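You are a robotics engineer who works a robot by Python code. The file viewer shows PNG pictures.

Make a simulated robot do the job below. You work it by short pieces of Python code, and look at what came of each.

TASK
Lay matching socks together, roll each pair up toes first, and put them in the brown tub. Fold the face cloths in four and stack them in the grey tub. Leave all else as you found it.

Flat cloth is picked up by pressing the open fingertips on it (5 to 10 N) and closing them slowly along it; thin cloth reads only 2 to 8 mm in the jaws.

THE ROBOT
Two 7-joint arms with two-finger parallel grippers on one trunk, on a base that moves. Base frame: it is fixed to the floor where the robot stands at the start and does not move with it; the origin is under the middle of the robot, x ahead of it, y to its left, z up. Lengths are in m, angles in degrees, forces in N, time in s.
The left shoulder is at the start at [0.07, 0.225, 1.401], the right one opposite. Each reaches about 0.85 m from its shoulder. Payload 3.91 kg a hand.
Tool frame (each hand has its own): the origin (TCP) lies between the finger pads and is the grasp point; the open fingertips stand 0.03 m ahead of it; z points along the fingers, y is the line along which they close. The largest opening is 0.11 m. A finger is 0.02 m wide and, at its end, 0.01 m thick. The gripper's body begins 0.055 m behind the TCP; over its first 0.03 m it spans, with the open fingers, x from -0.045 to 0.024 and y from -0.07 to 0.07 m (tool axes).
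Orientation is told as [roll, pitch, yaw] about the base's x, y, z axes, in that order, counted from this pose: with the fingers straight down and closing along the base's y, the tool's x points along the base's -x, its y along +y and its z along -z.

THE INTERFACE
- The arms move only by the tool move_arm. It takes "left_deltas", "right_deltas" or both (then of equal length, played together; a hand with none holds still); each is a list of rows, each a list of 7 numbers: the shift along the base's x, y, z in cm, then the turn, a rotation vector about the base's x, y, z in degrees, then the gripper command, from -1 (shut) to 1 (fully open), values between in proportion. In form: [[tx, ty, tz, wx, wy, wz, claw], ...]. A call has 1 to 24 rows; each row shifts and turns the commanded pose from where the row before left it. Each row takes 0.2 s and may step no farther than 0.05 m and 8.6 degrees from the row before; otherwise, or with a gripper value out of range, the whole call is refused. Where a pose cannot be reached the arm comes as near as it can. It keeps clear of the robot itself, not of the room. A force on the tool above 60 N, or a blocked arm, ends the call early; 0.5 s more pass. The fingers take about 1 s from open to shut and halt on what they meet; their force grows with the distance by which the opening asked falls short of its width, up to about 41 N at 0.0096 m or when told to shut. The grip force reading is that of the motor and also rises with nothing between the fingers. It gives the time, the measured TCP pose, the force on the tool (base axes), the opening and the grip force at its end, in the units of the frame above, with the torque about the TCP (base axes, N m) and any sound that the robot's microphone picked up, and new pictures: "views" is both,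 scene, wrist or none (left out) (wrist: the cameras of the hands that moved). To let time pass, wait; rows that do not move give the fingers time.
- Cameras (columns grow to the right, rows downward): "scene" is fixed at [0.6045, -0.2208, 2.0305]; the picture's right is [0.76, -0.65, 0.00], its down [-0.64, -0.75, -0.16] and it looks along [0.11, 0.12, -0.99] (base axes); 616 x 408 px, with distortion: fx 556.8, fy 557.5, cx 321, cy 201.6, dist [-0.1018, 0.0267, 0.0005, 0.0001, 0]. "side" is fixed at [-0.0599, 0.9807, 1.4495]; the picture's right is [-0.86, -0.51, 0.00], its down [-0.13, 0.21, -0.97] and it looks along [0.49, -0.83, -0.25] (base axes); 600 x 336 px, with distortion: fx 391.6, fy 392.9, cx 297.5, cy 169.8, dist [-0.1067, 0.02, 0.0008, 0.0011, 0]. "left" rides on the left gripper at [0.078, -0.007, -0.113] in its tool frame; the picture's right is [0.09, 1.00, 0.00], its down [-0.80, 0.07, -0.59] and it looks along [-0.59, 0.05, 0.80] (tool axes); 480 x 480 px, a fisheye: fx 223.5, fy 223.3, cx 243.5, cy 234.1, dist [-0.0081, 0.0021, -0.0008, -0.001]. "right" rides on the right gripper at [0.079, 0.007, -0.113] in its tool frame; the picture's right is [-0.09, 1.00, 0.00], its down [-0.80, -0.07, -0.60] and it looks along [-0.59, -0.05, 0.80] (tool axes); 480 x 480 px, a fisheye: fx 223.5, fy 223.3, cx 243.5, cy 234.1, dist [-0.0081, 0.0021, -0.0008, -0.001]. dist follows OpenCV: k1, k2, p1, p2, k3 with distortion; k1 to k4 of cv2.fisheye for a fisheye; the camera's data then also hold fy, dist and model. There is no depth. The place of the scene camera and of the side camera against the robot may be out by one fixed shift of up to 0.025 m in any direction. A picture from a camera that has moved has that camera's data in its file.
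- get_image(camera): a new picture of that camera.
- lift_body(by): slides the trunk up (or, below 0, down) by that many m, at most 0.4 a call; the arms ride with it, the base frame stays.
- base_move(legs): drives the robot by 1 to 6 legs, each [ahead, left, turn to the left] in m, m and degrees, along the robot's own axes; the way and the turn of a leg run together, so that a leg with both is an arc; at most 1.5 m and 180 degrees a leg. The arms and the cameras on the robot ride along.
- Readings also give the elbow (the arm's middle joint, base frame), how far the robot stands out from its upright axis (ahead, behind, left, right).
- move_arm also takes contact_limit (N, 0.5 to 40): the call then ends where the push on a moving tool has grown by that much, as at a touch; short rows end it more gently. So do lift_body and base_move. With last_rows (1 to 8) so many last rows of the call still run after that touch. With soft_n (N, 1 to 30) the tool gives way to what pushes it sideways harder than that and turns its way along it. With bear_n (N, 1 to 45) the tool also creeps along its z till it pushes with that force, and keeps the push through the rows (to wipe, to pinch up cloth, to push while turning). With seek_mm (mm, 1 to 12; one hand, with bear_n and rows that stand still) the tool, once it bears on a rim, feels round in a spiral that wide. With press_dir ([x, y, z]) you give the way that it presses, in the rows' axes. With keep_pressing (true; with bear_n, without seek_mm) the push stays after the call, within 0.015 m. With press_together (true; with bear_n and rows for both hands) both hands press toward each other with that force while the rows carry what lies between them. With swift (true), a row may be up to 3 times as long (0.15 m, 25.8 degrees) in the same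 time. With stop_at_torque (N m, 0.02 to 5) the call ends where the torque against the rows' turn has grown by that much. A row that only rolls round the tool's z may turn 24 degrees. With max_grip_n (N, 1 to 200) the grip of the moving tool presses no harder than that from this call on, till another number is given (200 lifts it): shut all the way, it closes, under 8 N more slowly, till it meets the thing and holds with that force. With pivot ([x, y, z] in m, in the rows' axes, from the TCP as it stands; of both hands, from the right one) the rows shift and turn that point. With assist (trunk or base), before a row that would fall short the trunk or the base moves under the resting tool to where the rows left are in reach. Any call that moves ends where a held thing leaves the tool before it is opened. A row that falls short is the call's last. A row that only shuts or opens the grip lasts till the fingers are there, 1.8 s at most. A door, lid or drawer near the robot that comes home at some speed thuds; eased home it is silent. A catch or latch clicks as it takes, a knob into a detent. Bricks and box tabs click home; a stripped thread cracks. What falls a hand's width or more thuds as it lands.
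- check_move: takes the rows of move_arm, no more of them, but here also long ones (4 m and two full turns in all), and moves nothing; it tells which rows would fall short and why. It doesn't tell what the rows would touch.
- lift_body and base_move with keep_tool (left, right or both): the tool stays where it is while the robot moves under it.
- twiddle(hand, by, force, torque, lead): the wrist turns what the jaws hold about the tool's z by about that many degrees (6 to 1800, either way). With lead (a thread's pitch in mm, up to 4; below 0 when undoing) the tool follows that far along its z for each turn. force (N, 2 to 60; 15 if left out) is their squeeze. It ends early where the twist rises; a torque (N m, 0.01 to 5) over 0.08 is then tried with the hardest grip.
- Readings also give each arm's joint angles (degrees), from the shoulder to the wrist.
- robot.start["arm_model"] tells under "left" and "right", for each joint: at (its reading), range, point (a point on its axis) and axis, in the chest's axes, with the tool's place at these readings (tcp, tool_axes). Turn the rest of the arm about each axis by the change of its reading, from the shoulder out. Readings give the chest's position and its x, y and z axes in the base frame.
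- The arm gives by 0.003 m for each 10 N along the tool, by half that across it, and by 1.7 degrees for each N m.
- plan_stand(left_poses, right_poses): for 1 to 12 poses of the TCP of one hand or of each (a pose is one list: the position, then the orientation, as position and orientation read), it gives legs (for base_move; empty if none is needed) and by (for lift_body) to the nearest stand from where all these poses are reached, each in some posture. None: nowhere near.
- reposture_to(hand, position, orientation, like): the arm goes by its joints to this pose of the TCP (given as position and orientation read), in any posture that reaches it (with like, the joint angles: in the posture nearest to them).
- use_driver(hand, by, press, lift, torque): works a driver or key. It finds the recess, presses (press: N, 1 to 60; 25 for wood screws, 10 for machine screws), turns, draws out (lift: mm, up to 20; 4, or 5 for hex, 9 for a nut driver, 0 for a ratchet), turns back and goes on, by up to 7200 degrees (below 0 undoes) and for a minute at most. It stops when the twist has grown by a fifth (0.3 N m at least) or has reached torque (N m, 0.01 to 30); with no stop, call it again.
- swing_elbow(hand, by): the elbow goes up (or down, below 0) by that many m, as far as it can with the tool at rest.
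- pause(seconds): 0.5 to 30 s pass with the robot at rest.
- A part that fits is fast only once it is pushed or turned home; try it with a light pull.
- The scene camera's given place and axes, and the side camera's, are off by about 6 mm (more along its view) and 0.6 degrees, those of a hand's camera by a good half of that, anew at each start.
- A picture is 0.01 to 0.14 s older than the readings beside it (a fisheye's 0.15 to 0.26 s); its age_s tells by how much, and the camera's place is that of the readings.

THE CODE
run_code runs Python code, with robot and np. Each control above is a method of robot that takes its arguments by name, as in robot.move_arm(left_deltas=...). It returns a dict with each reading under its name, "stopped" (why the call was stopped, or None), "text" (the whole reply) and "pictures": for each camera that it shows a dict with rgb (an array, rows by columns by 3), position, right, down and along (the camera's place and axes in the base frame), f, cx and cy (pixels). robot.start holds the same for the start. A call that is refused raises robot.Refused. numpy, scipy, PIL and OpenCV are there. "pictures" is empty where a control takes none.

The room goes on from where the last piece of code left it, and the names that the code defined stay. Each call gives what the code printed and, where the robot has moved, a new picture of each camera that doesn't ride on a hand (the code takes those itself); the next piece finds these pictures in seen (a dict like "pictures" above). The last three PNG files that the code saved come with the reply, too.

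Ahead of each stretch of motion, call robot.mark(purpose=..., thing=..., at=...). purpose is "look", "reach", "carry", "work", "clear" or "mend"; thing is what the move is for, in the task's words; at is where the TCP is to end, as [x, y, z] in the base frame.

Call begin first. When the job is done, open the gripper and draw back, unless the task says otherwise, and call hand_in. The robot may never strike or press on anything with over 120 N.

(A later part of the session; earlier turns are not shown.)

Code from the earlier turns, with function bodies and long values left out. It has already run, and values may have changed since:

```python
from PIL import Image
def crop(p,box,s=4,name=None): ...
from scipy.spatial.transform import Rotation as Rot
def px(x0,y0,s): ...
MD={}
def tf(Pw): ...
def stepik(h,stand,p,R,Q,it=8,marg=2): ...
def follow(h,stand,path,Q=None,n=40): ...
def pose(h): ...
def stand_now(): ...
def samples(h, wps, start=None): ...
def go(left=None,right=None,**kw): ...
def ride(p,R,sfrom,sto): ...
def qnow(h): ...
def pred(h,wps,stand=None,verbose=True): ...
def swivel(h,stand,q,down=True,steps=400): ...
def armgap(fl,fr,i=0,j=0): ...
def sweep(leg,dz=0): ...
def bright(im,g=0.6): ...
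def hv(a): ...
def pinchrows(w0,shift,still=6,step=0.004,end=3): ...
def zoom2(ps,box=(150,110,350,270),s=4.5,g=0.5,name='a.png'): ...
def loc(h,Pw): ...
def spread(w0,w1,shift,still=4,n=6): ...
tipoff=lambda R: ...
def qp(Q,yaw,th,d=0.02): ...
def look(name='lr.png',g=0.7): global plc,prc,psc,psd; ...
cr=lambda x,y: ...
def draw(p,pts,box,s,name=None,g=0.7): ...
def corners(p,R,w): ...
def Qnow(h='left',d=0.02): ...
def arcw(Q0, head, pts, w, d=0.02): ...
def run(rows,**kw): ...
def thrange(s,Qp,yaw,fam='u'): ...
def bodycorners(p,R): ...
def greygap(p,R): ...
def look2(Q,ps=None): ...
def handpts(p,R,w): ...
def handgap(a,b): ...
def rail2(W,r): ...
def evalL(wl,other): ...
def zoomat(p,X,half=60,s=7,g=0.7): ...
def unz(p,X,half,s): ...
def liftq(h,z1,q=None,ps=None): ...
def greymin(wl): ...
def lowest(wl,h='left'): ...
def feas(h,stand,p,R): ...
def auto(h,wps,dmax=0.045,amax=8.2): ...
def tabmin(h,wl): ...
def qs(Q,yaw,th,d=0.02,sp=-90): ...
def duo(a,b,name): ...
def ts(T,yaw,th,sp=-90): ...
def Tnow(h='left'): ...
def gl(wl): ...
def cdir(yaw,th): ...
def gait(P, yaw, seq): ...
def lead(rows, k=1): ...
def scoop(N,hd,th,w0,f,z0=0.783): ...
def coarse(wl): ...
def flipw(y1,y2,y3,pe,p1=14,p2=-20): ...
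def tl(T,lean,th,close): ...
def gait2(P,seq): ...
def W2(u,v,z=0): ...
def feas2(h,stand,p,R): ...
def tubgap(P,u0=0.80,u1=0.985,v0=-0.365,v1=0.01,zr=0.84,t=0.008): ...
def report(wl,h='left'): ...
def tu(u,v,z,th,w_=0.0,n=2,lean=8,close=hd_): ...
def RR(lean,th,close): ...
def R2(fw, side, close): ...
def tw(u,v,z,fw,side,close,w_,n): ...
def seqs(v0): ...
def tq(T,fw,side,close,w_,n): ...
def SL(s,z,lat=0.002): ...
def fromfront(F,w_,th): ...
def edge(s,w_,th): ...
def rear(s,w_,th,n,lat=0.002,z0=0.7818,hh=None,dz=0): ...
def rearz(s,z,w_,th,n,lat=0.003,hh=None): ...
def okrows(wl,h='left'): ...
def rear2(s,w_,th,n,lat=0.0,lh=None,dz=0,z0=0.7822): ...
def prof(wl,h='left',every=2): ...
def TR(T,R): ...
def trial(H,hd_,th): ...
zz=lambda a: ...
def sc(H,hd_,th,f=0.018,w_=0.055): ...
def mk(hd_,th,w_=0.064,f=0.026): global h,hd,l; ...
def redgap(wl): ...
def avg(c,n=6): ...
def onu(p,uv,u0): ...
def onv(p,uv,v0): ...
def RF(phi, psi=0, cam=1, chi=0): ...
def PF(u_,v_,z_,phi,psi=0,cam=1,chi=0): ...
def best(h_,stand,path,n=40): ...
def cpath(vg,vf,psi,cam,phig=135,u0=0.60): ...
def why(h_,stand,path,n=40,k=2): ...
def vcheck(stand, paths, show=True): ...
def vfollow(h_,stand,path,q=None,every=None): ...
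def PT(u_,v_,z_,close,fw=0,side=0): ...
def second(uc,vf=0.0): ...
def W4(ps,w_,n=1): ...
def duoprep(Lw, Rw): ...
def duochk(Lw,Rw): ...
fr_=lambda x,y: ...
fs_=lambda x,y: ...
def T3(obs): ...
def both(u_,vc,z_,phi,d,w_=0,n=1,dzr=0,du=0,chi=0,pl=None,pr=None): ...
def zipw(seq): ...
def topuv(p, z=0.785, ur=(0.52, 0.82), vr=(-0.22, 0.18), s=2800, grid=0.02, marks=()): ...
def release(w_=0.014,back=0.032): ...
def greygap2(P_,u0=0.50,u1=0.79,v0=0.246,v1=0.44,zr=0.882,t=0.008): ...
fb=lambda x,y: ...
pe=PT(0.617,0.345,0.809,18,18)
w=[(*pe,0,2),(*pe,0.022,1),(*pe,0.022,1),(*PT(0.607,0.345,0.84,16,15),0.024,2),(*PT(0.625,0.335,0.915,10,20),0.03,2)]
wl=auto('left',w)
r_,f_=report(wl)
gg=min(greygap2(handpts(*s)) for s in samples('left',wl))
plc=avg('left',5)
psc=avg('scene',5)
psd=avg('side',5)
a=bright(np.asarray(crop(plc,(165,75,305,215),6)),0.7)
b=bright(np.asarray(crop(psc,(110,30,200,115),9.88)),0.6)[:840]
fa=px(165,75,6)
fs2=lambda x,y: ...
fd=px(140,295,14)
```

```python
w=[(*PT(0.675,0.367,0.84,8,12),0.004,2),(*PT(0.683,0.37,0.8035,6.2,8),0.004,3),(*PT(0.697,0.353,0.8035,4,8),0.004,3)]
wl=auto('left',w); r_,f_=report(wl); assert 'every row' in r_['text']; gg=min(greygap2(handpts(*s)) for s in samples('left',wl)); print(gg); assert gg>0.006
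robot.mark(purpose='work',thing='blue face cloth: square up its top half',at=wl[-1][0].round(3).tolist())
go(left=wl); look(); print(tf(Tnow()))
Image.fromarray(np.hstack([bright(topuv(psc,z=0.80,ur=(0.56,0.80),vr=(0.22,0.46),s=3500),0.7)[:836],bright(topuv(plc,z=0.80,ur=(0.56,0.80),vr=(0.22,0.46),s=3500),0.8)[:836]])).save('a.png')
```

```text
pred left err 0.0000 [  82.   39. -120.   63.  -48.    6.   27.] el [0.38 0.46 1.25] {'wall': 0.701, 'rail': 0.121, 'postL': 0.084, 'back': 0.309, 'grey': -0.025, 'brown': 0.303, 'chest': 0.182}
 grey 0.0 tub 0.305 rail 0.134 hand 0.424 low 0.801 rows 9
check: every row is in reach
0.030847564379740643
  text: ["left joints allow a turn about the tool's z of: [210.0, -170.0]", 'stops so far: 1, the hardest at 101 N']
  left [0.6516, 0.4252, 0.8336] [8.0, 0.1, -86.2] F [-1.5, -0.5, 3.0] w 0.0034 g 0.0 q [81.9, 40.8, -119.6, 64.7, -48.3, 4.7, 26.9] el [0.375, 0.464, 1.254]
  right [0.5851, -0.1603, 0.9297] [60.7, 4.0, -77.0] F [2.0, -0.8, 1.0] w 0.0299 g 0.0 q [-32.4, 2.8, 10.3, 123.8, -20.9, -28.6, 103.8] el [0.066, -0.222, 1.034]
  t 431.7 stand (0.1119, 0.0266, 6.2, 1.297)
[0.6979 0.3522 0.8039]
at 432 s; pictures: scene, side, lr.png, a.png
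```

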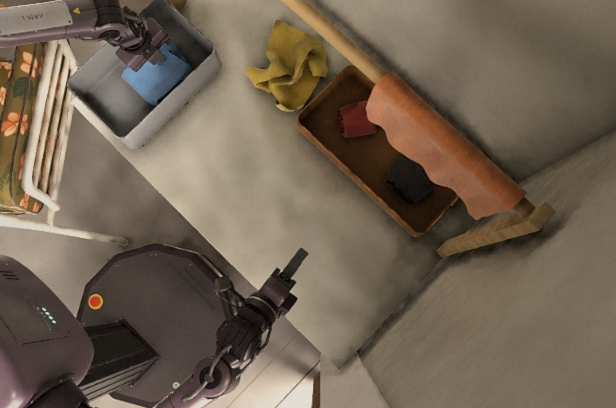

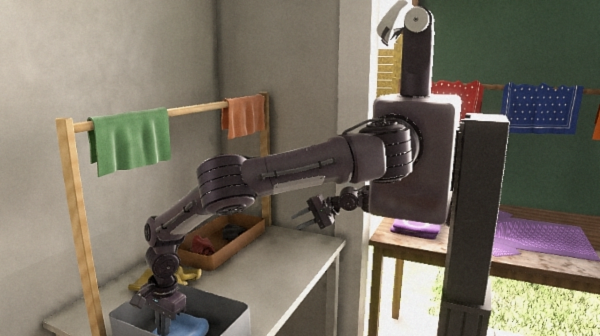

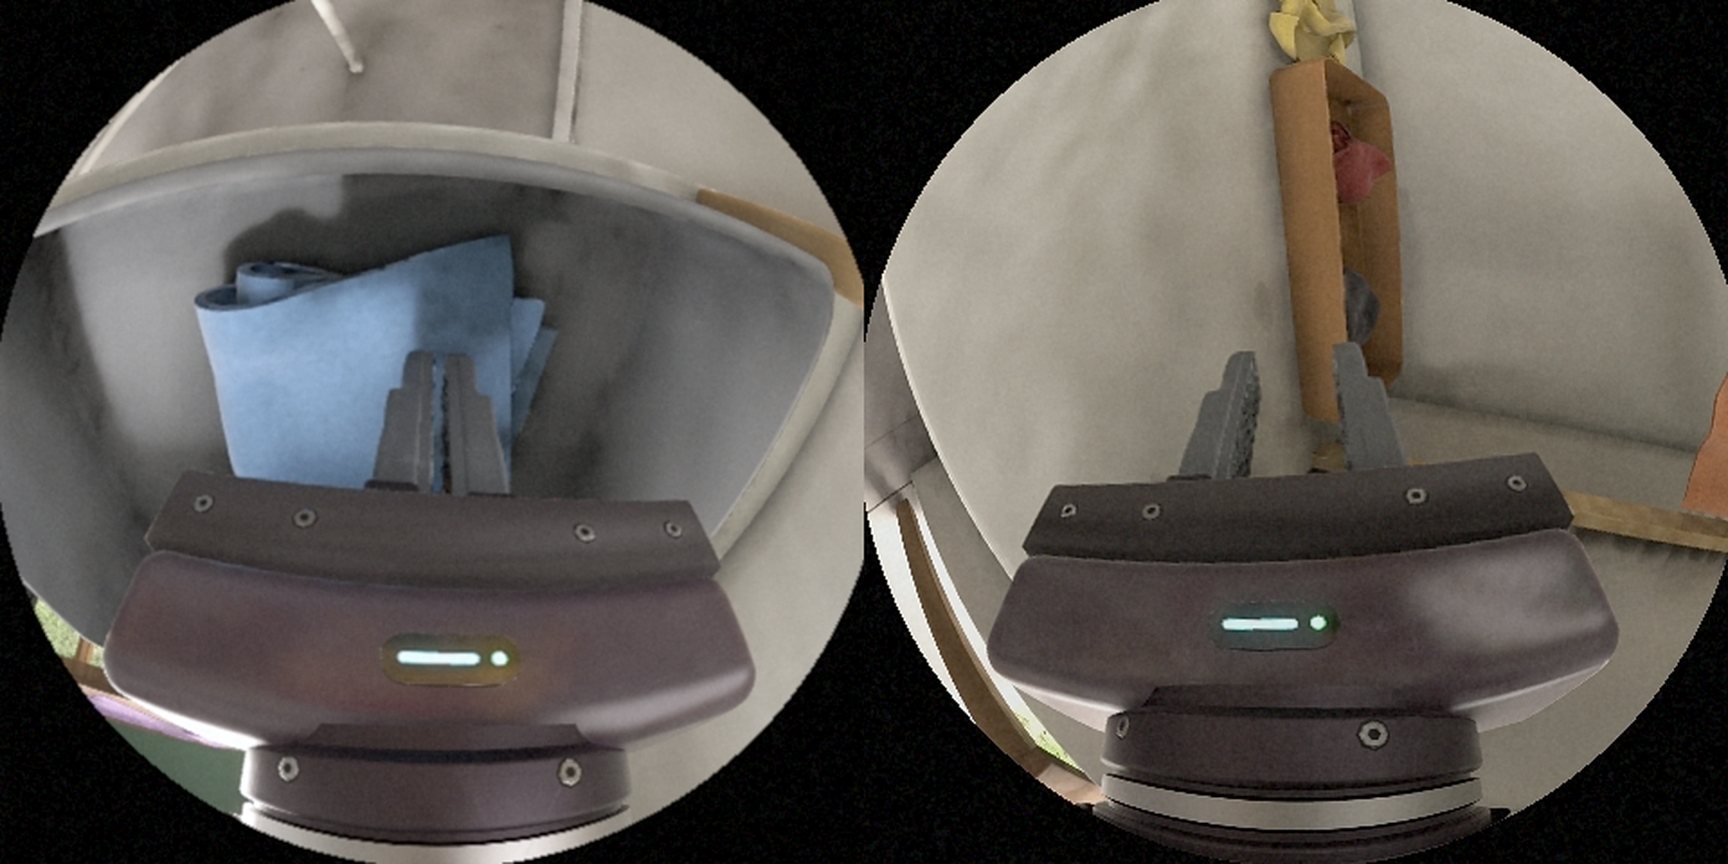

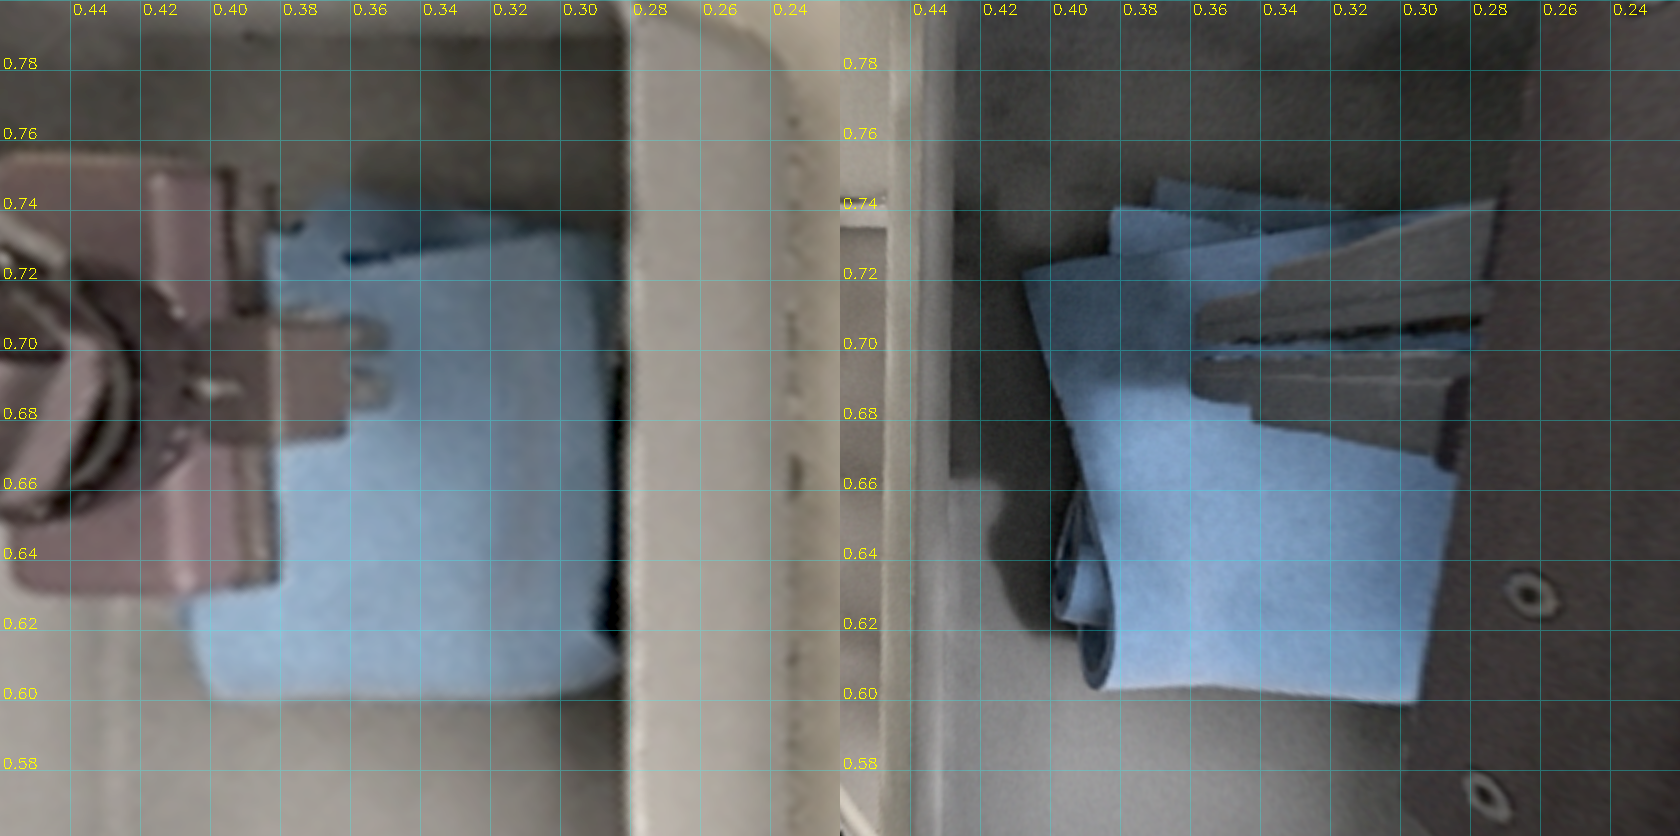

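```python
w=[(*PT(0.703,0.328,0.8045,1,8),0.004,4)]
wl=auto('left',w); r_,f_=report(wl); assert 'every row' in r_['text']; gg=min(greygap2(handpts(*s)) for s in samples('left',wl)); print(gg); assert gg>0.006
robot.mark(purpose='work',thing='blue face cloth: square up its top half',at=wl[-1][0].round(3).tolist())
go(left=wl); look(); print(tf(Tnow()))
Image.fromarray(np.hstack([bright(topuv(psc,z=0.80,ur=(0.56,0.80),vr=(0.22,0.46),s=3500),0.7)[:836],bright(topuv(plc,z=0.80,ur=(0.56,0.80),vr=(0.22,0.46),s=3500),0.8)[:836]])).save('a.png')
```

```text
pred left err 0.0000 [  81.   36. -120.   62.  -49.    5.   26.] el [0.39 0.45 1.25] {'wall': 0.695, 'rail': 0.116, 'postL': 0.085, 'back': 0.304, 'grey': -0.025, 'brown': 0.277, 'chest': 0.177}
 grey 0.0 tub 0.277 rail 0.128 hand 0.453 low 0.802 rows 4
check: every row is in reach
0.02576736767859858
  text: ["left joints allow a turn about the tool's z of: [210.0, -360.0]", 'stops so far: 1, the hardest at 101 N']
  left [0.659, 0.4019, 0.8342] [7.8, 0.8, -88.7] F [-1.1, -0.6, 2.9] w 0.0034 g 0.1 q [81.9, 37.9, -119.2, 64.5, -49.3, 3.8, 26.8] el [0.385, 0.453, 1.253]
  right [0.5851, -0.1604, 0.9298] [60.7, 4.0, -77.0] F [1.8, -0.9, 1.2] w 0.0299 g 0.0 q [-32.4, 2.8, 10.3, 123.8, -20.9, -28.6, 103.8] el [0.066, -0.222, 1.034]
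  t 432.9 stand (0.1119, 0.0266, 6.2, 1.297)
[0.7026 0.3284 0.8045]
at 433 s; pictures: scene, side, lr.png, a.png
```

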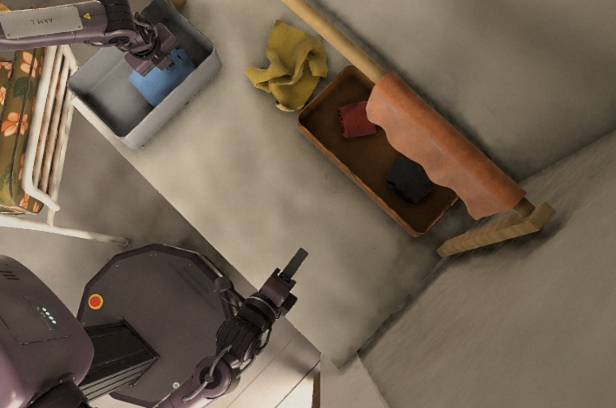

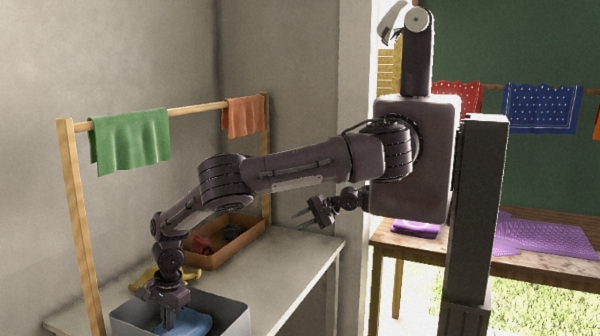

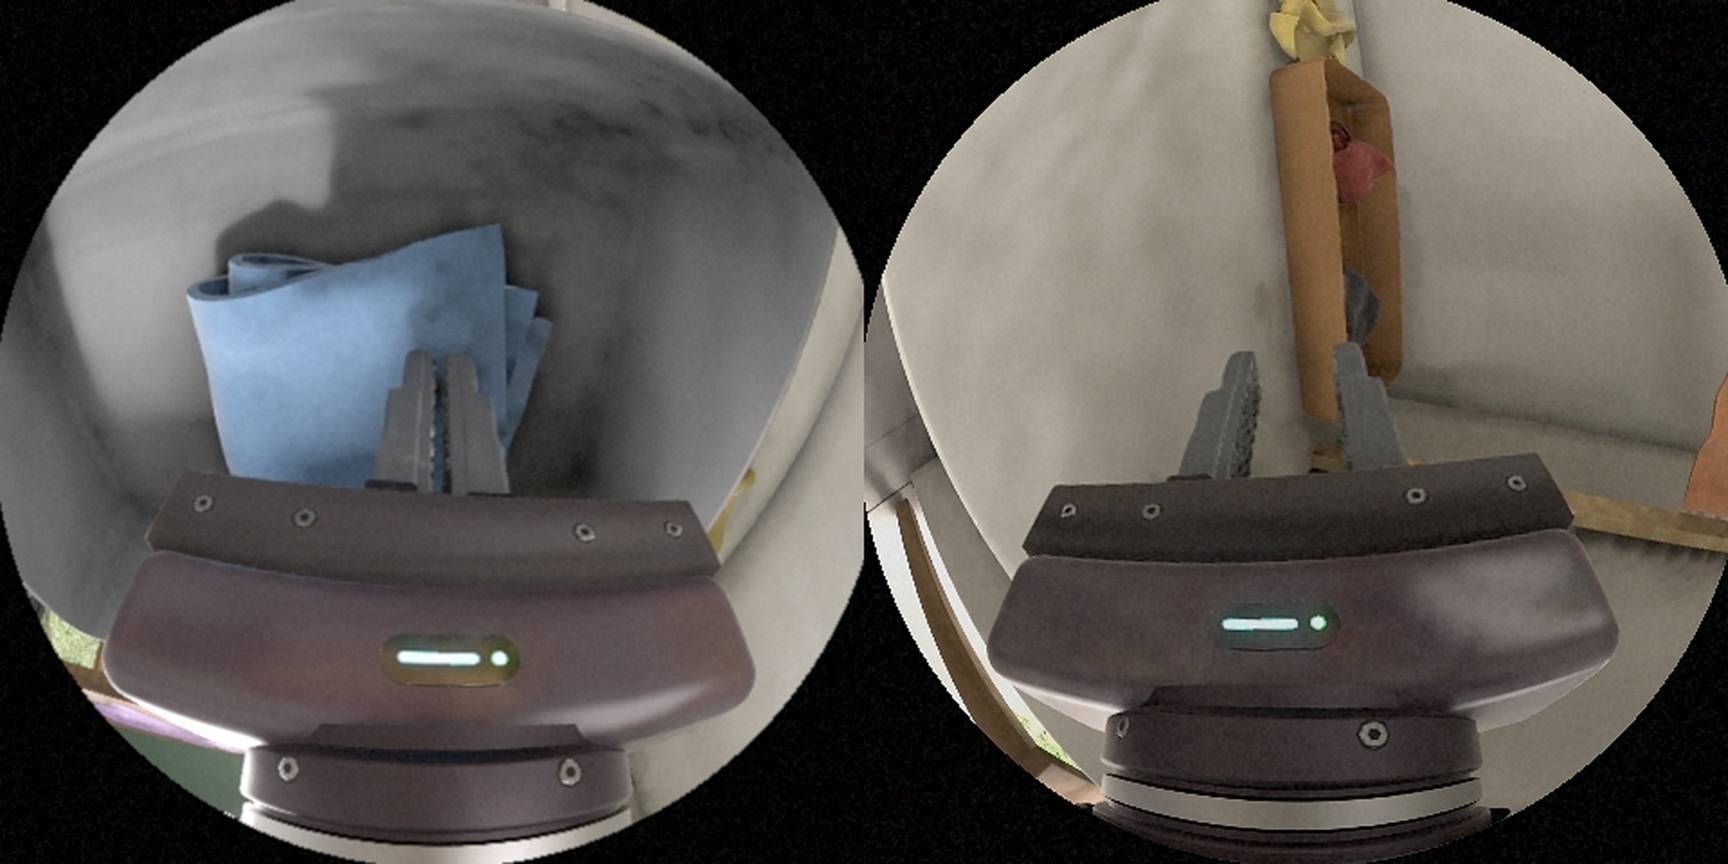

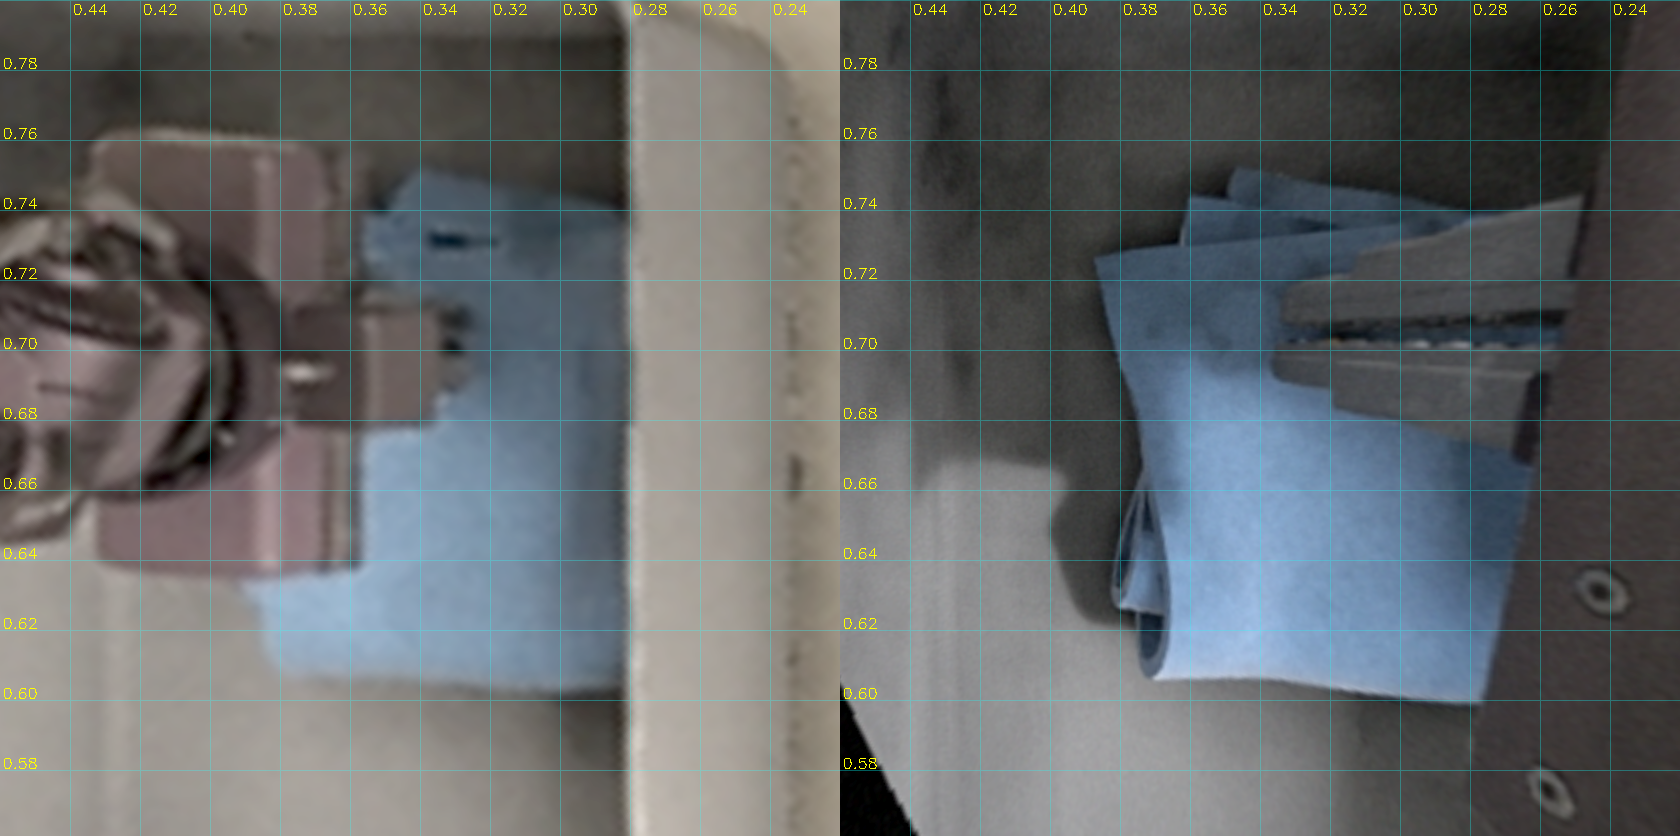

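```python
w=[(*PT(0.704,0.335,0.816,2,5),0.004,1),(*PT(0.709,0.383,0.814,4,2),0.004,2),(*PT(0.71,0.386,0.7878,4,1),0.004,3),(*PT(0.733,0.381,0.7878,-2,1),0.004,4)]
wl=auto('left',w); r_,f_=report(wl); assert 'every row' in r_['text']; gg=min(greygap2(handpts(*s)) for s in samples('left',wl)); print(gg); assert gg>0.006
robot.mark(purpose='work',thing='blue face cloth: draw its top corner onto the others',at=wl[-1][0].round(3).tolist())
go(left=wl); look(); print(tf(Tnow()))
Image.fromarray(np.hstack([bright(topuv(psc,z=0.80,ur=(0.56,0.80),vr=(0.22,0.46),s=3500),0.7)[:836],bright(topuv(plc,z=0.795,ur=(0.56,0.80),vr=(0.22,0.46),s=3500),0.8)[:836]])).save('a.png')
```

```text
pred left err 0.0000 [  73.   17. -134.   19.  -51.   36.   14.] el [0.42 0.36 1.2 ] {'wall': 0.658, 'rail': 0.085, 'postL': 0.036, 'back': 0.261, 'grey': -0.025, 'brown': 0.277, 'chest': 0.136}
 grey 0.0 tub 0.277 rail 0.098 hand 0.453 low 0.788 rows 10
check: every row is in reach
0.0
Traceback (most recent call last):
  File "code287", line 3, in <module>
    wl=auto('left',w); r_,f_=report(wl); assert 'every row' in r_['text']; gg=min(greygap2(handpts(*s)) for s in samples('left',wl)); print(gg); assert gg>0.006
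                                                                                                                                                        ^^^^^^^^
AssertionError
at 433 s; pictures: scene, side
```

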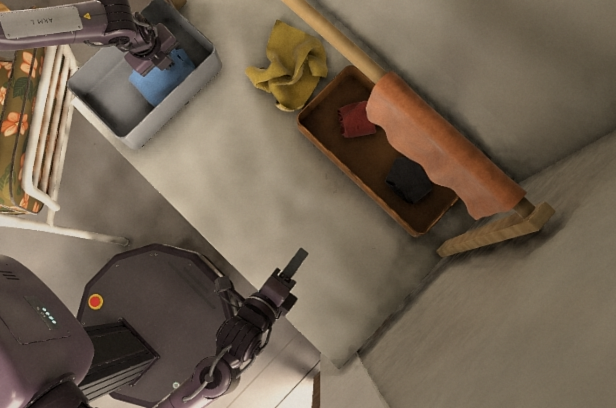

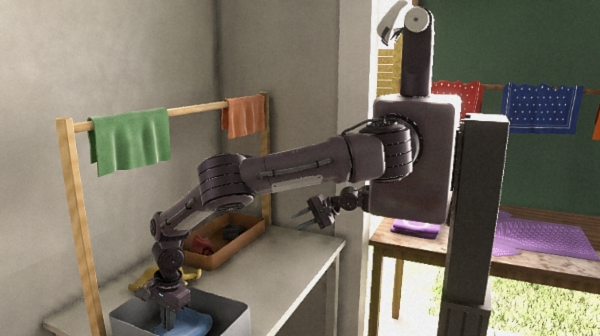

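```python
w=[(*PT(0.704,0.335,0.818,2,10),0.004,1),(*PT(0.716,0.383,0.816,4,15),0.004,2),(*PT(0.718,0.386,0.791,4,15),0.004,3),(*PT(0.74,0.381,0.791,-1,17),0.004,4)]
wl=auto('left',w); r_,f_=report(wl); assert 'every row' in r_['text']; gg=min(greygap2(handpts(*s)) for s in samples('left',wl)); print(gg); assert gg>0.006
robot.mark(purpose='work',thing='blue face cloth: draw its top corner onto the others',at=wl[-1][0].round(3).tolist())
go(left=wl); look(); print(tf(Tnow()))
Image.fromarray(np.hstack([bright(topuv(psc,z=0.80,ur=(0.56,0.80),vr=(0.22,0.46),s=3500),0.7)[:836],bright(topuv(plc,z=0.795,ur=(0.56,0.80),vr=(0.22,0.46),s=3500),0.8)[:836]])).save('a.png')
```

```text
pred left err 0.0000 [  78.   39. -121.   56.  -37.    5.   19.] el [0.37 0.46 1.24] {'wall': 0.695, 'rail': 0.115, 'postL': 0.051, 'back': 0.285, 'grey': -0.038, 'brown': 0.277, 'chest': 0.177}
 grey 0.0 tub 0.277 rail 0.128 hand 0.453 low 0.787 rows 10
check: every row is in reach
0.010256191422914174
  text: ["left joints allow a turn about the tool's z of: [210.0, -360.0]", 'stops so far: 1, the hardest at 101 N']
  left [0.6857, 0.4575, 0.8209] [17.2, 2.1, -90.8] F [-1.2, -0.4, 4.8] w 0.0034 g 0.0 q [79.4, 40.8, -121.6, 59.1, -36.3, 3.8, 19.6] el [0.372, 0.465, 1.242]
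  right [0.5848, -0.1603, 0.93] [60.7, 4.0, -77.0] F [1.0, -0.7, 0.3] w 0.0299 g 0.0 q [-32.4, 2.8, 10.3, 123.9, -20.9, -28.7, 103.9] el [0.066, -0.222, 1.033]
  t 435.3 stand (0.1119, 0.0266, 6.2, 1.2963)
[0.74   0.3807 0.7923]
at 435 s; pictures: scene, side, lr.png, a.png
```

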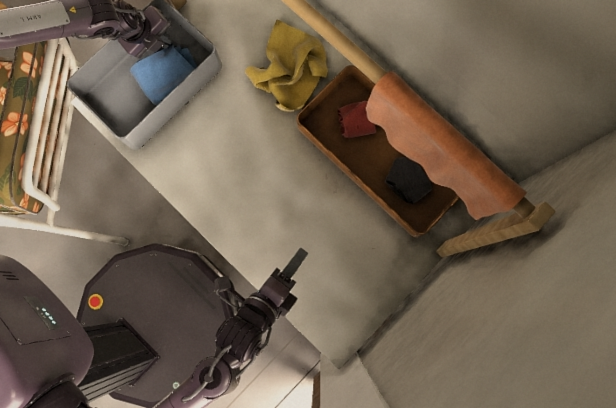

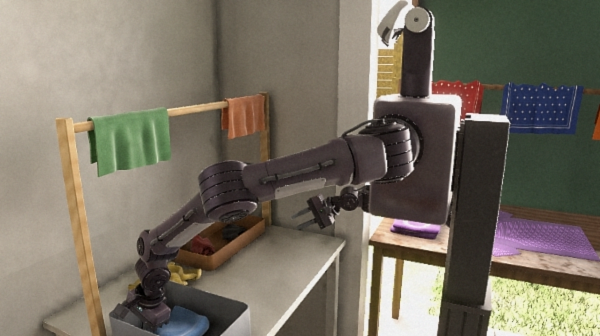

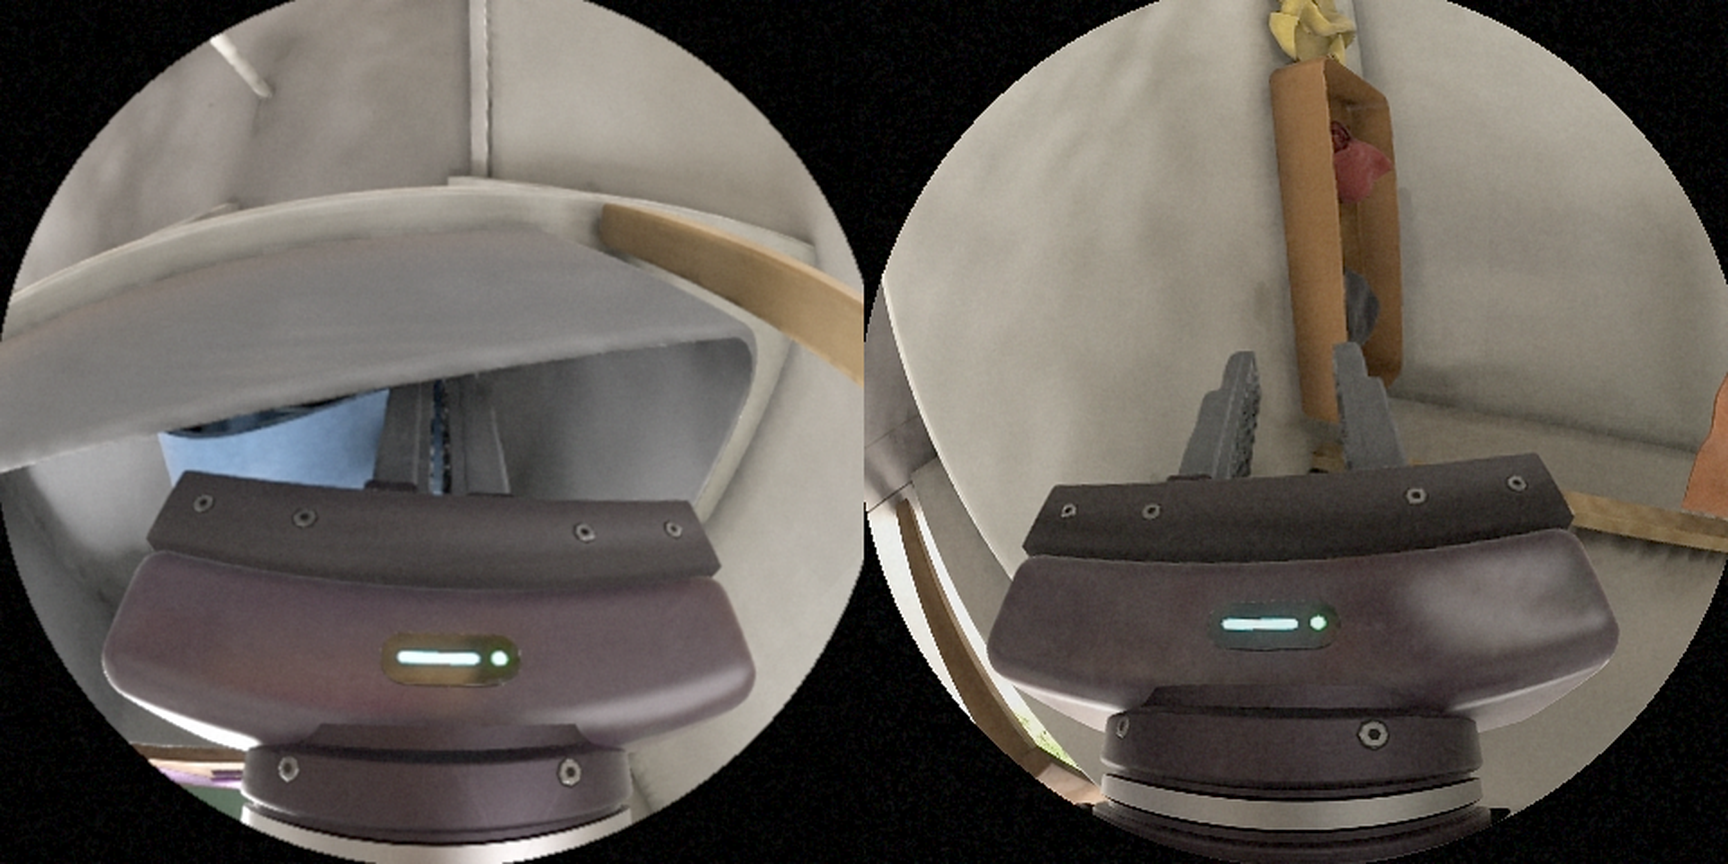

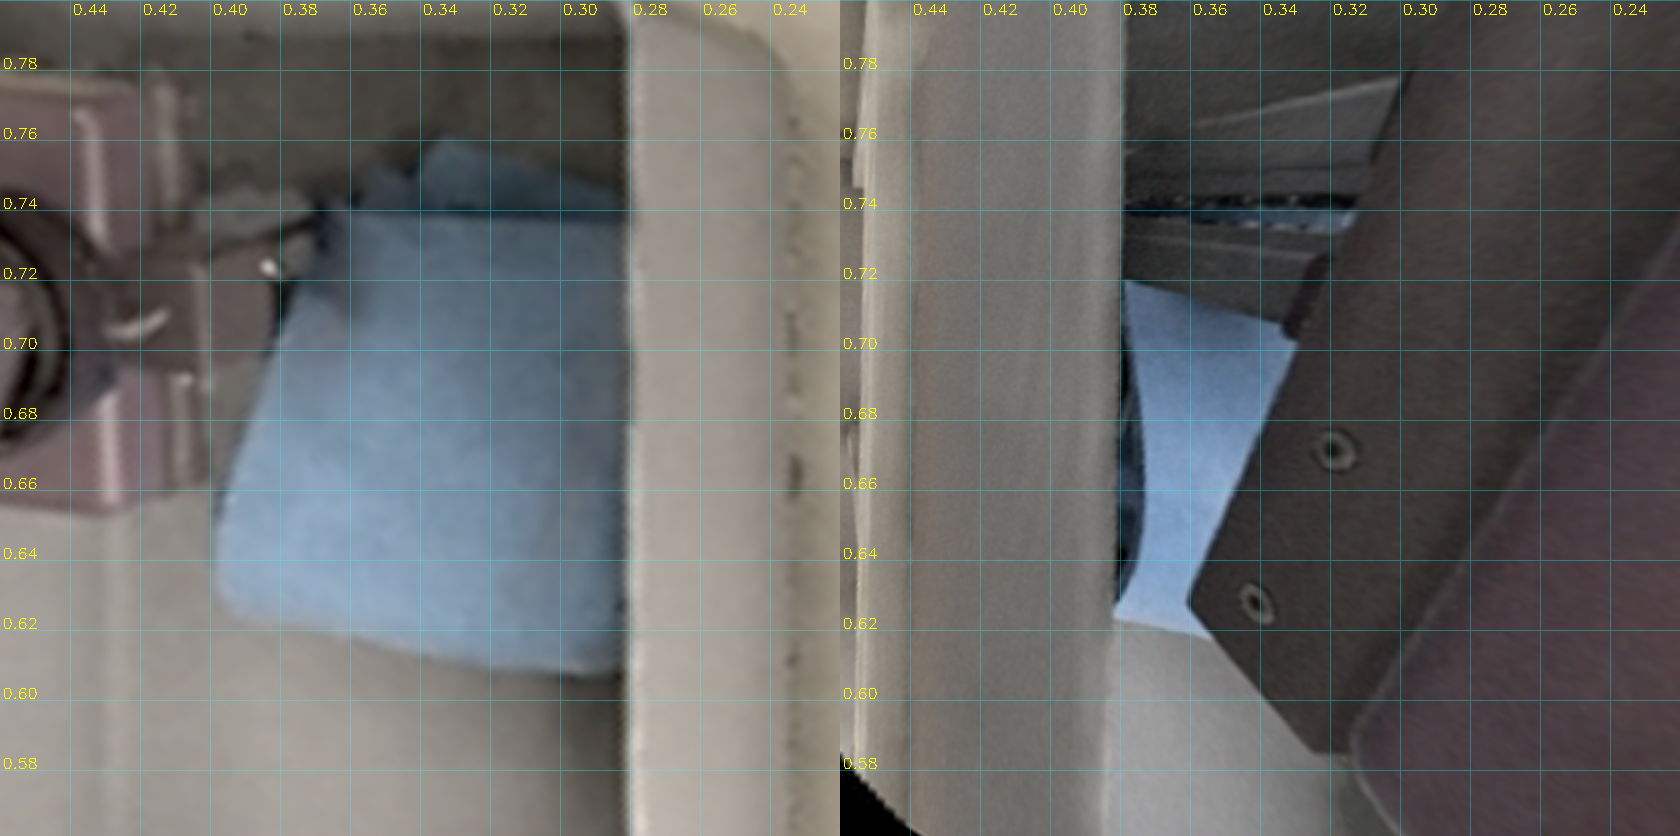

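```python
def margin(h_,f,i=0):
    lim=MD[h_]['lim']; m=np.degrees(np.minimum(f['Q'][:,i]-lim[:,0],lim[:,1]-f['Q'][:,i])); j=np.unravel_index(np.argmin(m),m.shape); return '%.0f(j%d)'%(m.min(),j[1]+1)
def gpath(vg,psi,phig=135): return [PF(0.71,vg,1.08,100,psi,1),PF(0.765,vg,1.16,phig,psi,1),PF(0.815,vg,1.228,phig,psi,1),PF(0.785,vg,1.212,124,psi,1),PF(0.735,vg,1.18,102,psi,1),PF(0.70,vg-0.01,1.17,85,psi,1)]
for st in [(0.112,0.027,22,1.296),(0.112,0.027,30,1.296),(0.16,0.04,25,1.296),(0.16,0.04,32,1.296),(0.2,0.045,28,1.296),(0.16,0.04,28,1.35)]:
    print(st)
    for pr in (15,28):
        p0=ride(*pose('right'),stand_now(),st); f=follow('right',st,[p0]+gpath(0.168,pr),Q=qnow('right'))
        print('   right psi',pr,'err %.3f'%f['err'][0],'m',margin('right',f),{k_:round(float(f['rc'][k_][0]),2) for k_ in('wall','chest','grey')})
    for pl in (0,15):
        b=best('left',st,gpath(0.372,pl)[1:],n=30); print('   left psi',pl,None if b is None else (b['n'],round(b['m']),round(b['cl'],2),b['q0']))
```

```text
(0.112, 0.027, 22, 1.296)
   right psi 15 err 0.000 m 2(j2) {'wall': 0.2, 'chest': -0.05, 'grey': 0.13}
   right psi 28 err 0.000 m 2(j2) {'wall': 0.2, 'chest': -0.04, 'grey': 0.15}
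   left psi 0 (17, 29, np.float64(0.04), array([ 27.,  10., -21.,  63.,  18.,  46., -64.]))
   left psi 15 (8, 24, np.float64(0.05), array([ 29.,   4., -29.,  61.,  42.,  37., -55.]))
(0.112, 0.027, 30, 1.296)
   right psi 15 err 0.000 m 2(j2) {'wall': 0.22, 'chest': -0.04, 'grey': 0.13}
   right psi 28 err 0.000 m 5(j2) {'wall': 0.22, 'chest': -0.03, 'grey': 0.15}
   left psi 0 (10, 22, np.float64(0.04), array([ 40.,   4., -43.,  45.,  40.,  46., -44.]))
   left psi 15 (5, 14, np.float64(0.05), array([ 40.,  -4., -44.,  42.,  55.,  36., -41.]))
(0.16, 0.04, 25, 1.296)
   right psi 15 err 0.000 m 2(j2) {'wall': 0.2, 'chest': -0.05, 'grey': 0.13}
   right psi 28 err 0.000 m 2(j2) {'wall': 0.2, 'chest': -0.05, 'grey': 0.15}
   left psi 0 (15, 22, np.float64(0.04), array([ 18.,   5., -12.,  75.,  -0.,  45., -78.]))
   left psi 15 (10, 21, np.float64(0.05), array([ 28.,  12., -47.,  68.,  58.,  27., -46.]))
(0.16, 0.04, 32, 1.296)
   right psi 15 err 0.000 m 2(j2) {'wall': 0.22, 'chest': -0.05, 'grey': 0.13}
   right psi 28 err 0.000 m 2(j2) {'wall': 0.22, 'chest': -0.05, 'grey': 0.15}
   left psi 0 (10, 27, np.float64(0.04), array([ 29.,   8., -39.,  64.,  30.,  44., -55.]))
   left psi 15 (8, 23, np.float64(0.05), array([ 34.,   4., -54.,  58.,  60.,  27., -41.]))
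(0.2, 0.045, 28, 1.296)
   right psi 15 err 0.000 m 2(j2) {'wall': 0.2, 'chest': -0.05, 'grey': 0.13}
   right psi 28 err 0.000 m 2(j2) {'wall': 0.2, 'chest': -0.05, 'grey': 0.15}
   left psi 0 (12, 16, np.float64(0.04), array([ 32.,  25., -60.,  74.,  59.,  29., -38.]))
   left psi 15 (13, 16, np.float64(0.05), array([ 25.,  15., -51.,  76.,  59.,  25., -47.]))
(0.16, 0.04, 28, 1.35)
   right psi 15 err 0.000 m 2(j2) {'wall': 0.21, 'chest': -0.05, 'grey': 0.13}
   right psi 28 err 0.000 m 4(j2) {'wall': 0.21, 'chest': -0.04, 'grey': 0.15}
   left psi 0 (11, 28, np.float64(0.04), array([ 31.,   9., -47.,  51.,  52.,  47., -38.]))
   left psi 15 (11, 23, np.float64(0.04), array([ 29.,   1., -45.,  51.,  60.,  38., -39.]))
at 435 s; pictures: none, as the robot has not moved
```

```python
s0=stand_now(); sg_=(s0[0],s0[1],26.2,s0[3]); psL,psR=-3,15
preL=ride(*PF(0.725,0.372,1.095,112,psL,1),sg_,s0); preR=ride(*PF(0.725,0.168,1.095,112,psR,1),sg_,s0)
print(tf(preL[0]+0.03*preL[1][:,2]),tf(preR[0]+0.03*preR[1][:,2]))
up=[PT(0.735,0.378,0.83,0,17),PT(0.72,0.34,0.93,6,28)]
for nm,mid in [('a',[PF(0.75,0.24,1.0,65,-20,1)]),('b',[PT(0.75,0.24,1.0,40,60,30)]),('c',[PF(0.76,0.22,1.02,70,-40,1)])]:
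    print(nm); vfollow('left',s0,up+mid+[preL]); vcheck(s0,{'left':up+mid+[preL],'right':[pose('right')]*2+[preR]})
vfollow('right',s0,[preR])
def fold1(vc,u0,ph=(55,50)):
    seq=[both(u0+0.06,vc,1.09,66,0.104),both(u0,vc,1.03,ph[0],0.1065),both(u0+0.14,vc,0.905,ph[1],0.1065),both(u0+0.025,vc,0.802,52,0.1065),both(u0-0.005,vc,0.83,52,0.1065)]
    return [a[:2] for a,b in seq],[b[:2] for a,b in seq]
for z_ in(1.296,1.32):
  for u0,ph in[(0.61,(55,50)),(0.61,(42,45)),(0.625,(48,48))]:
    st=s0[:3]+(z_,); a,b=fold1(-0.02,u0,ph); print(z_,u0,ph)
    vcheck(st,{'left':[ride(*p_,s0,st) for p_ in up+[PT(0.75,0.24,1.0,40,60,30),preL]]+a,'right':[ride(*p_,s0,st) for p_ in[pose('right')]*3+[preR]]+b})
```

```text
[0.8105 0.1415 1.095 ] [ 0.7407 -0.0502  1.095 ]
a
   left err 0.000 [65, 35, -115, 72, 68, -11, -15] {'wall': 0.57, 'chest': 0.17, 'grey': -0.04, 'rail': 0.09}
   check: every row is in reach
b
   left err 0.000 [68, 34, -121, 72, 71, -14, -13] {'wall': 0.57, 'chest': 0.17, 'grey': -0.04, 'rail': 0.09}
   check: every row is in reach
c
   left err 0.000 [60, 36, -107, 73, 65, -7, -18] {'wall': 0.57, 'chest': 0.17, 'grey': -0.04, 'rail': 0.09}
   check: every row is in reach
   right err 0.000 [-4, -18, -15, 93, 11, 21, 64] {'wall': 0.14, 'chest': -0.03, 'grey': 0.23, 'rail': 0.13}
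1.296 0.61 (55, 50)
   check: every row is in reach
1.296 0.61 (42, 45)
   check: right hand would fall short: row 6 (row 6: the arm would meet the robot's body; short by 0.03 m and 10.0 degrees; another posture of the arm reaches the last pose; with assist the robot looks for a place from which the rows are in reach)
1.296 0.625 (48, 48)
   check: every row is in reach
1.32 0.61 (55, 50)
   check: every row is in reach
1.32 0.61 (42, 45)
   check: every row is in reach
1.32 0.625 (48, 48)
   check: every row is in reach
at 435 s; pictures: scene, side
```

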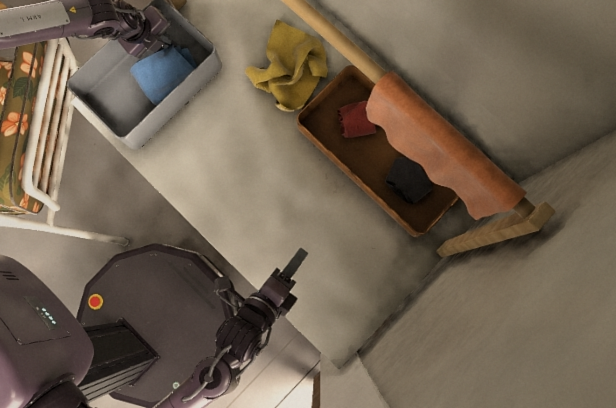

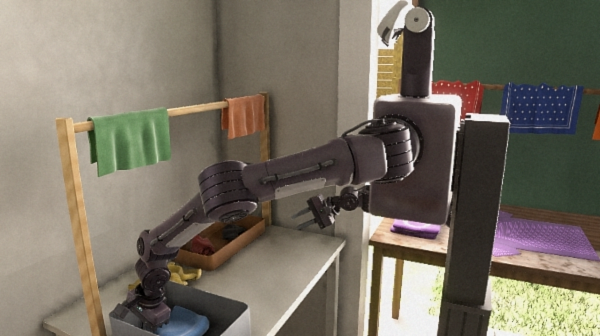

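```python
tL=PF(0.725,0.372,1.095,112,psL,1)
for nm,mid in [('a',[PF(0.735,0.35,1.02,70,-15,1)]),('b',[PF(0.735,0.35,1.02,70,-30,1)]),('c',[])]:
    print(nm); f=vfollow('left',s0,up+mid+[tL]); print('   m',margin('left',f)); vcheck(s0,{'left':up+mid+[tL],'right':[pose('right')]*2+[preR]})
q=f['Q'][-1]
for hd_ in np.linspace(6.2,26.2,6):
    q,e=stepik('left',(s0[0],s0[1],hd_,s0[3]),*tL,q,it=15); print(hd_,e.round(4),np.degrees(q[0]).round())
f=follow('left',sg_,[tL]+gpath(0.372,psL)[1:],Q=q); print(f['err'],margin('left',f),np.degrees(f['Q'][::4,0]).round())
```

```text
a
   left err 0.000 [62, 61, -121, 88, 82, -15, -20] {'wall': 0.7, 'chest': 0.18, 'grey': -0.04, 'rail': 0.12}
   m 2(j5)
   check: every row is in reach
b
   left err 0.000 [61, 62, -118, 88, 81, -14, -20] {'wall': 0.7, 'chest': 0.18, 'grey': -0.04, 'rail': 0.12}
   m 3(j5)
   check: every row is in reach
c
   left err 0.000 [62, 61, -121, 88, 82, -15, -20] {'wall': 0.7, 'chest': 0.18, 'grey': -0.04, 'rail': 0.12}
   m 2(j5)
   check: every row is in reach
6.2 [0.] [  62.   61. -121.   88.   82.  -15.  -20.]
10.2 [0.] [  64.   56. -120.   85.   79.  -15.  -19.]
14.2 [0.] [  64.   51. -119.   82.   76.  -14.  -18.]
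18.2 [0.] [  65.   46. -118.   79.   74.  -14.  -17.]
22.2 [0.] [  65.   40. -118.   76.   71.  -13.  -16.]
26.2 [0.] [  65.   35. -117.   72.   69.  -12.  -15.]
[0.0062] 2(j5) [[  65.   35. -117.   72.   69.  -12.  -15.]
 [  57.    3.  -98.   14.   79.    7.    5.]
 [  77.   24. -123.   57.   72.  -19.   -4.]
 [  97.   47. -131.  100.   43.  -27.   -5.]]
at 435 s; pictures: scene, side
```

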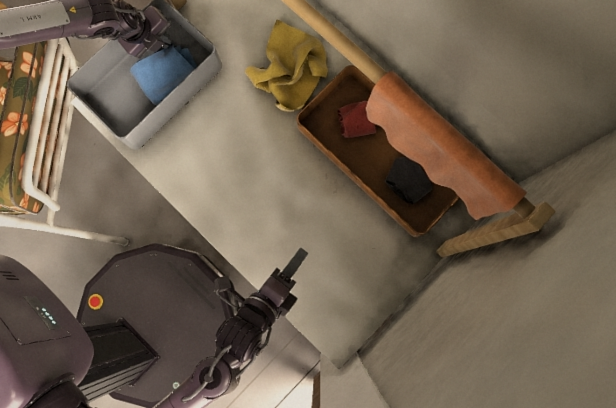

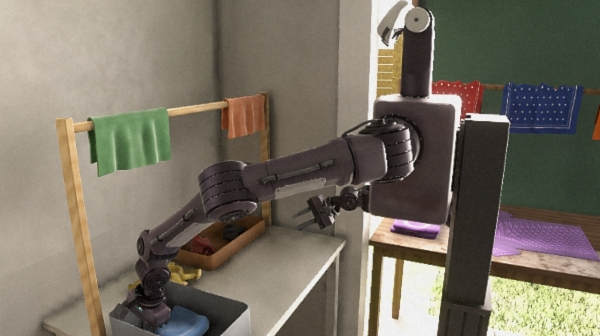

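```python
sg_=(0.135,0.032,24.2,s0[3]); preR=ride(*PF(0.725,0.168,1.095,112,psR,1),sg_,s0)
p_,R_=pose('right'); 
Lw=W4([PT(0.735,0.378,0.83,0,17),PT(0.72,0.35,0.93,6,28),PF(0.735,0.36,1.02,70,-15,1),tL],0.05); Lw[0]=(*Lw[0][:2],0.004,2)
def lerp(a,b,t): return (a[0]+(b[0]-a[0])*t,Rot.from_rotvec(t*Rot.from_matrix(b[1]@a[1].T).as_rotvec()).as_matrix()@a[1])
Rw=W4([lerp((p_,R_),preR,t) for t in(0.08,0.28,0.65,1)],0.05)
Lw,Rw=duoprep(Lw,Rw); assert duochk(Lw,Rw); print(min(greygap2(handpts(*s)) for s in samples('left',Lw)))
robot.mark(purpose='reach',thing='green face cloth: front hem corners',at=tL[0].round(3).tolist())
go(left=Lw,right=Rw); look()
Image.fromarray(bright(topuv(psc,z=0.80,ur=(0.56,0.80),vr=(0.22,0.46),s=3500),0.7)).save('a.png')
```

```text
pred left err 0.0000 [  62.   61. -121.   88.   82.  -15.  -20.] el [0.27 0.53 1.21] {'wall': 0.701, 'rail': 0.117, 'postL': 0.052, 'back': 0.286, 'grey': -0.037, 'brown': 0.321, 'chest': 0.181}
pred right err 0.0000 [ -8. -19. -18.  96.  10.  22.  62.] el [ 0.18 -0.09  1.01] {'wall': 0.139, 'rail': 0.142, 'postL': 0.407, 'back': 0.372, 'grey': 0.21, 'brown': 0.202, 'chest': -0.033}
 rows 17 handgap 0.251 grey 0.000 0.204 tub 0.323 0.193 low 0.788 0.891 handwall 0.153
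 check: every row is in reach
0.011869110679326214
  text: ["left joints allow a turn about the tool's z of: [150.0, -200.0]", "right joints allow a turn about the tool's z of: [0.0, -270.0]", 'stops so far: 1, the hardest at 101 N']
  left [0.6534, 0.4471, 1.0824] [112.1, 1.1, -86.6] F [-0.3, 1.7, 3.2] w 0.05 g 0.0 q [57.6, 63.3, -114.1, 89.5, 80.5, -12.4, -21.7] el [0.256, 0.529, 1.208]
  right [0.6903, 0.0516, 1.0833] [111.0, -5.6, -87.6] F [2.2, -2.5, 1.9] w 0.0496 g 0.0 q [-2.7, -7.0, -30.6, 95.7, 27.9, 18.8, 73.6] el [0.205, -0.142, 0.999]
  t 439.8 stand (0.1119, 0.0266, 6.2, 1.2957)
at 440 s; pictures: scene, side, lr.png, a.png
```

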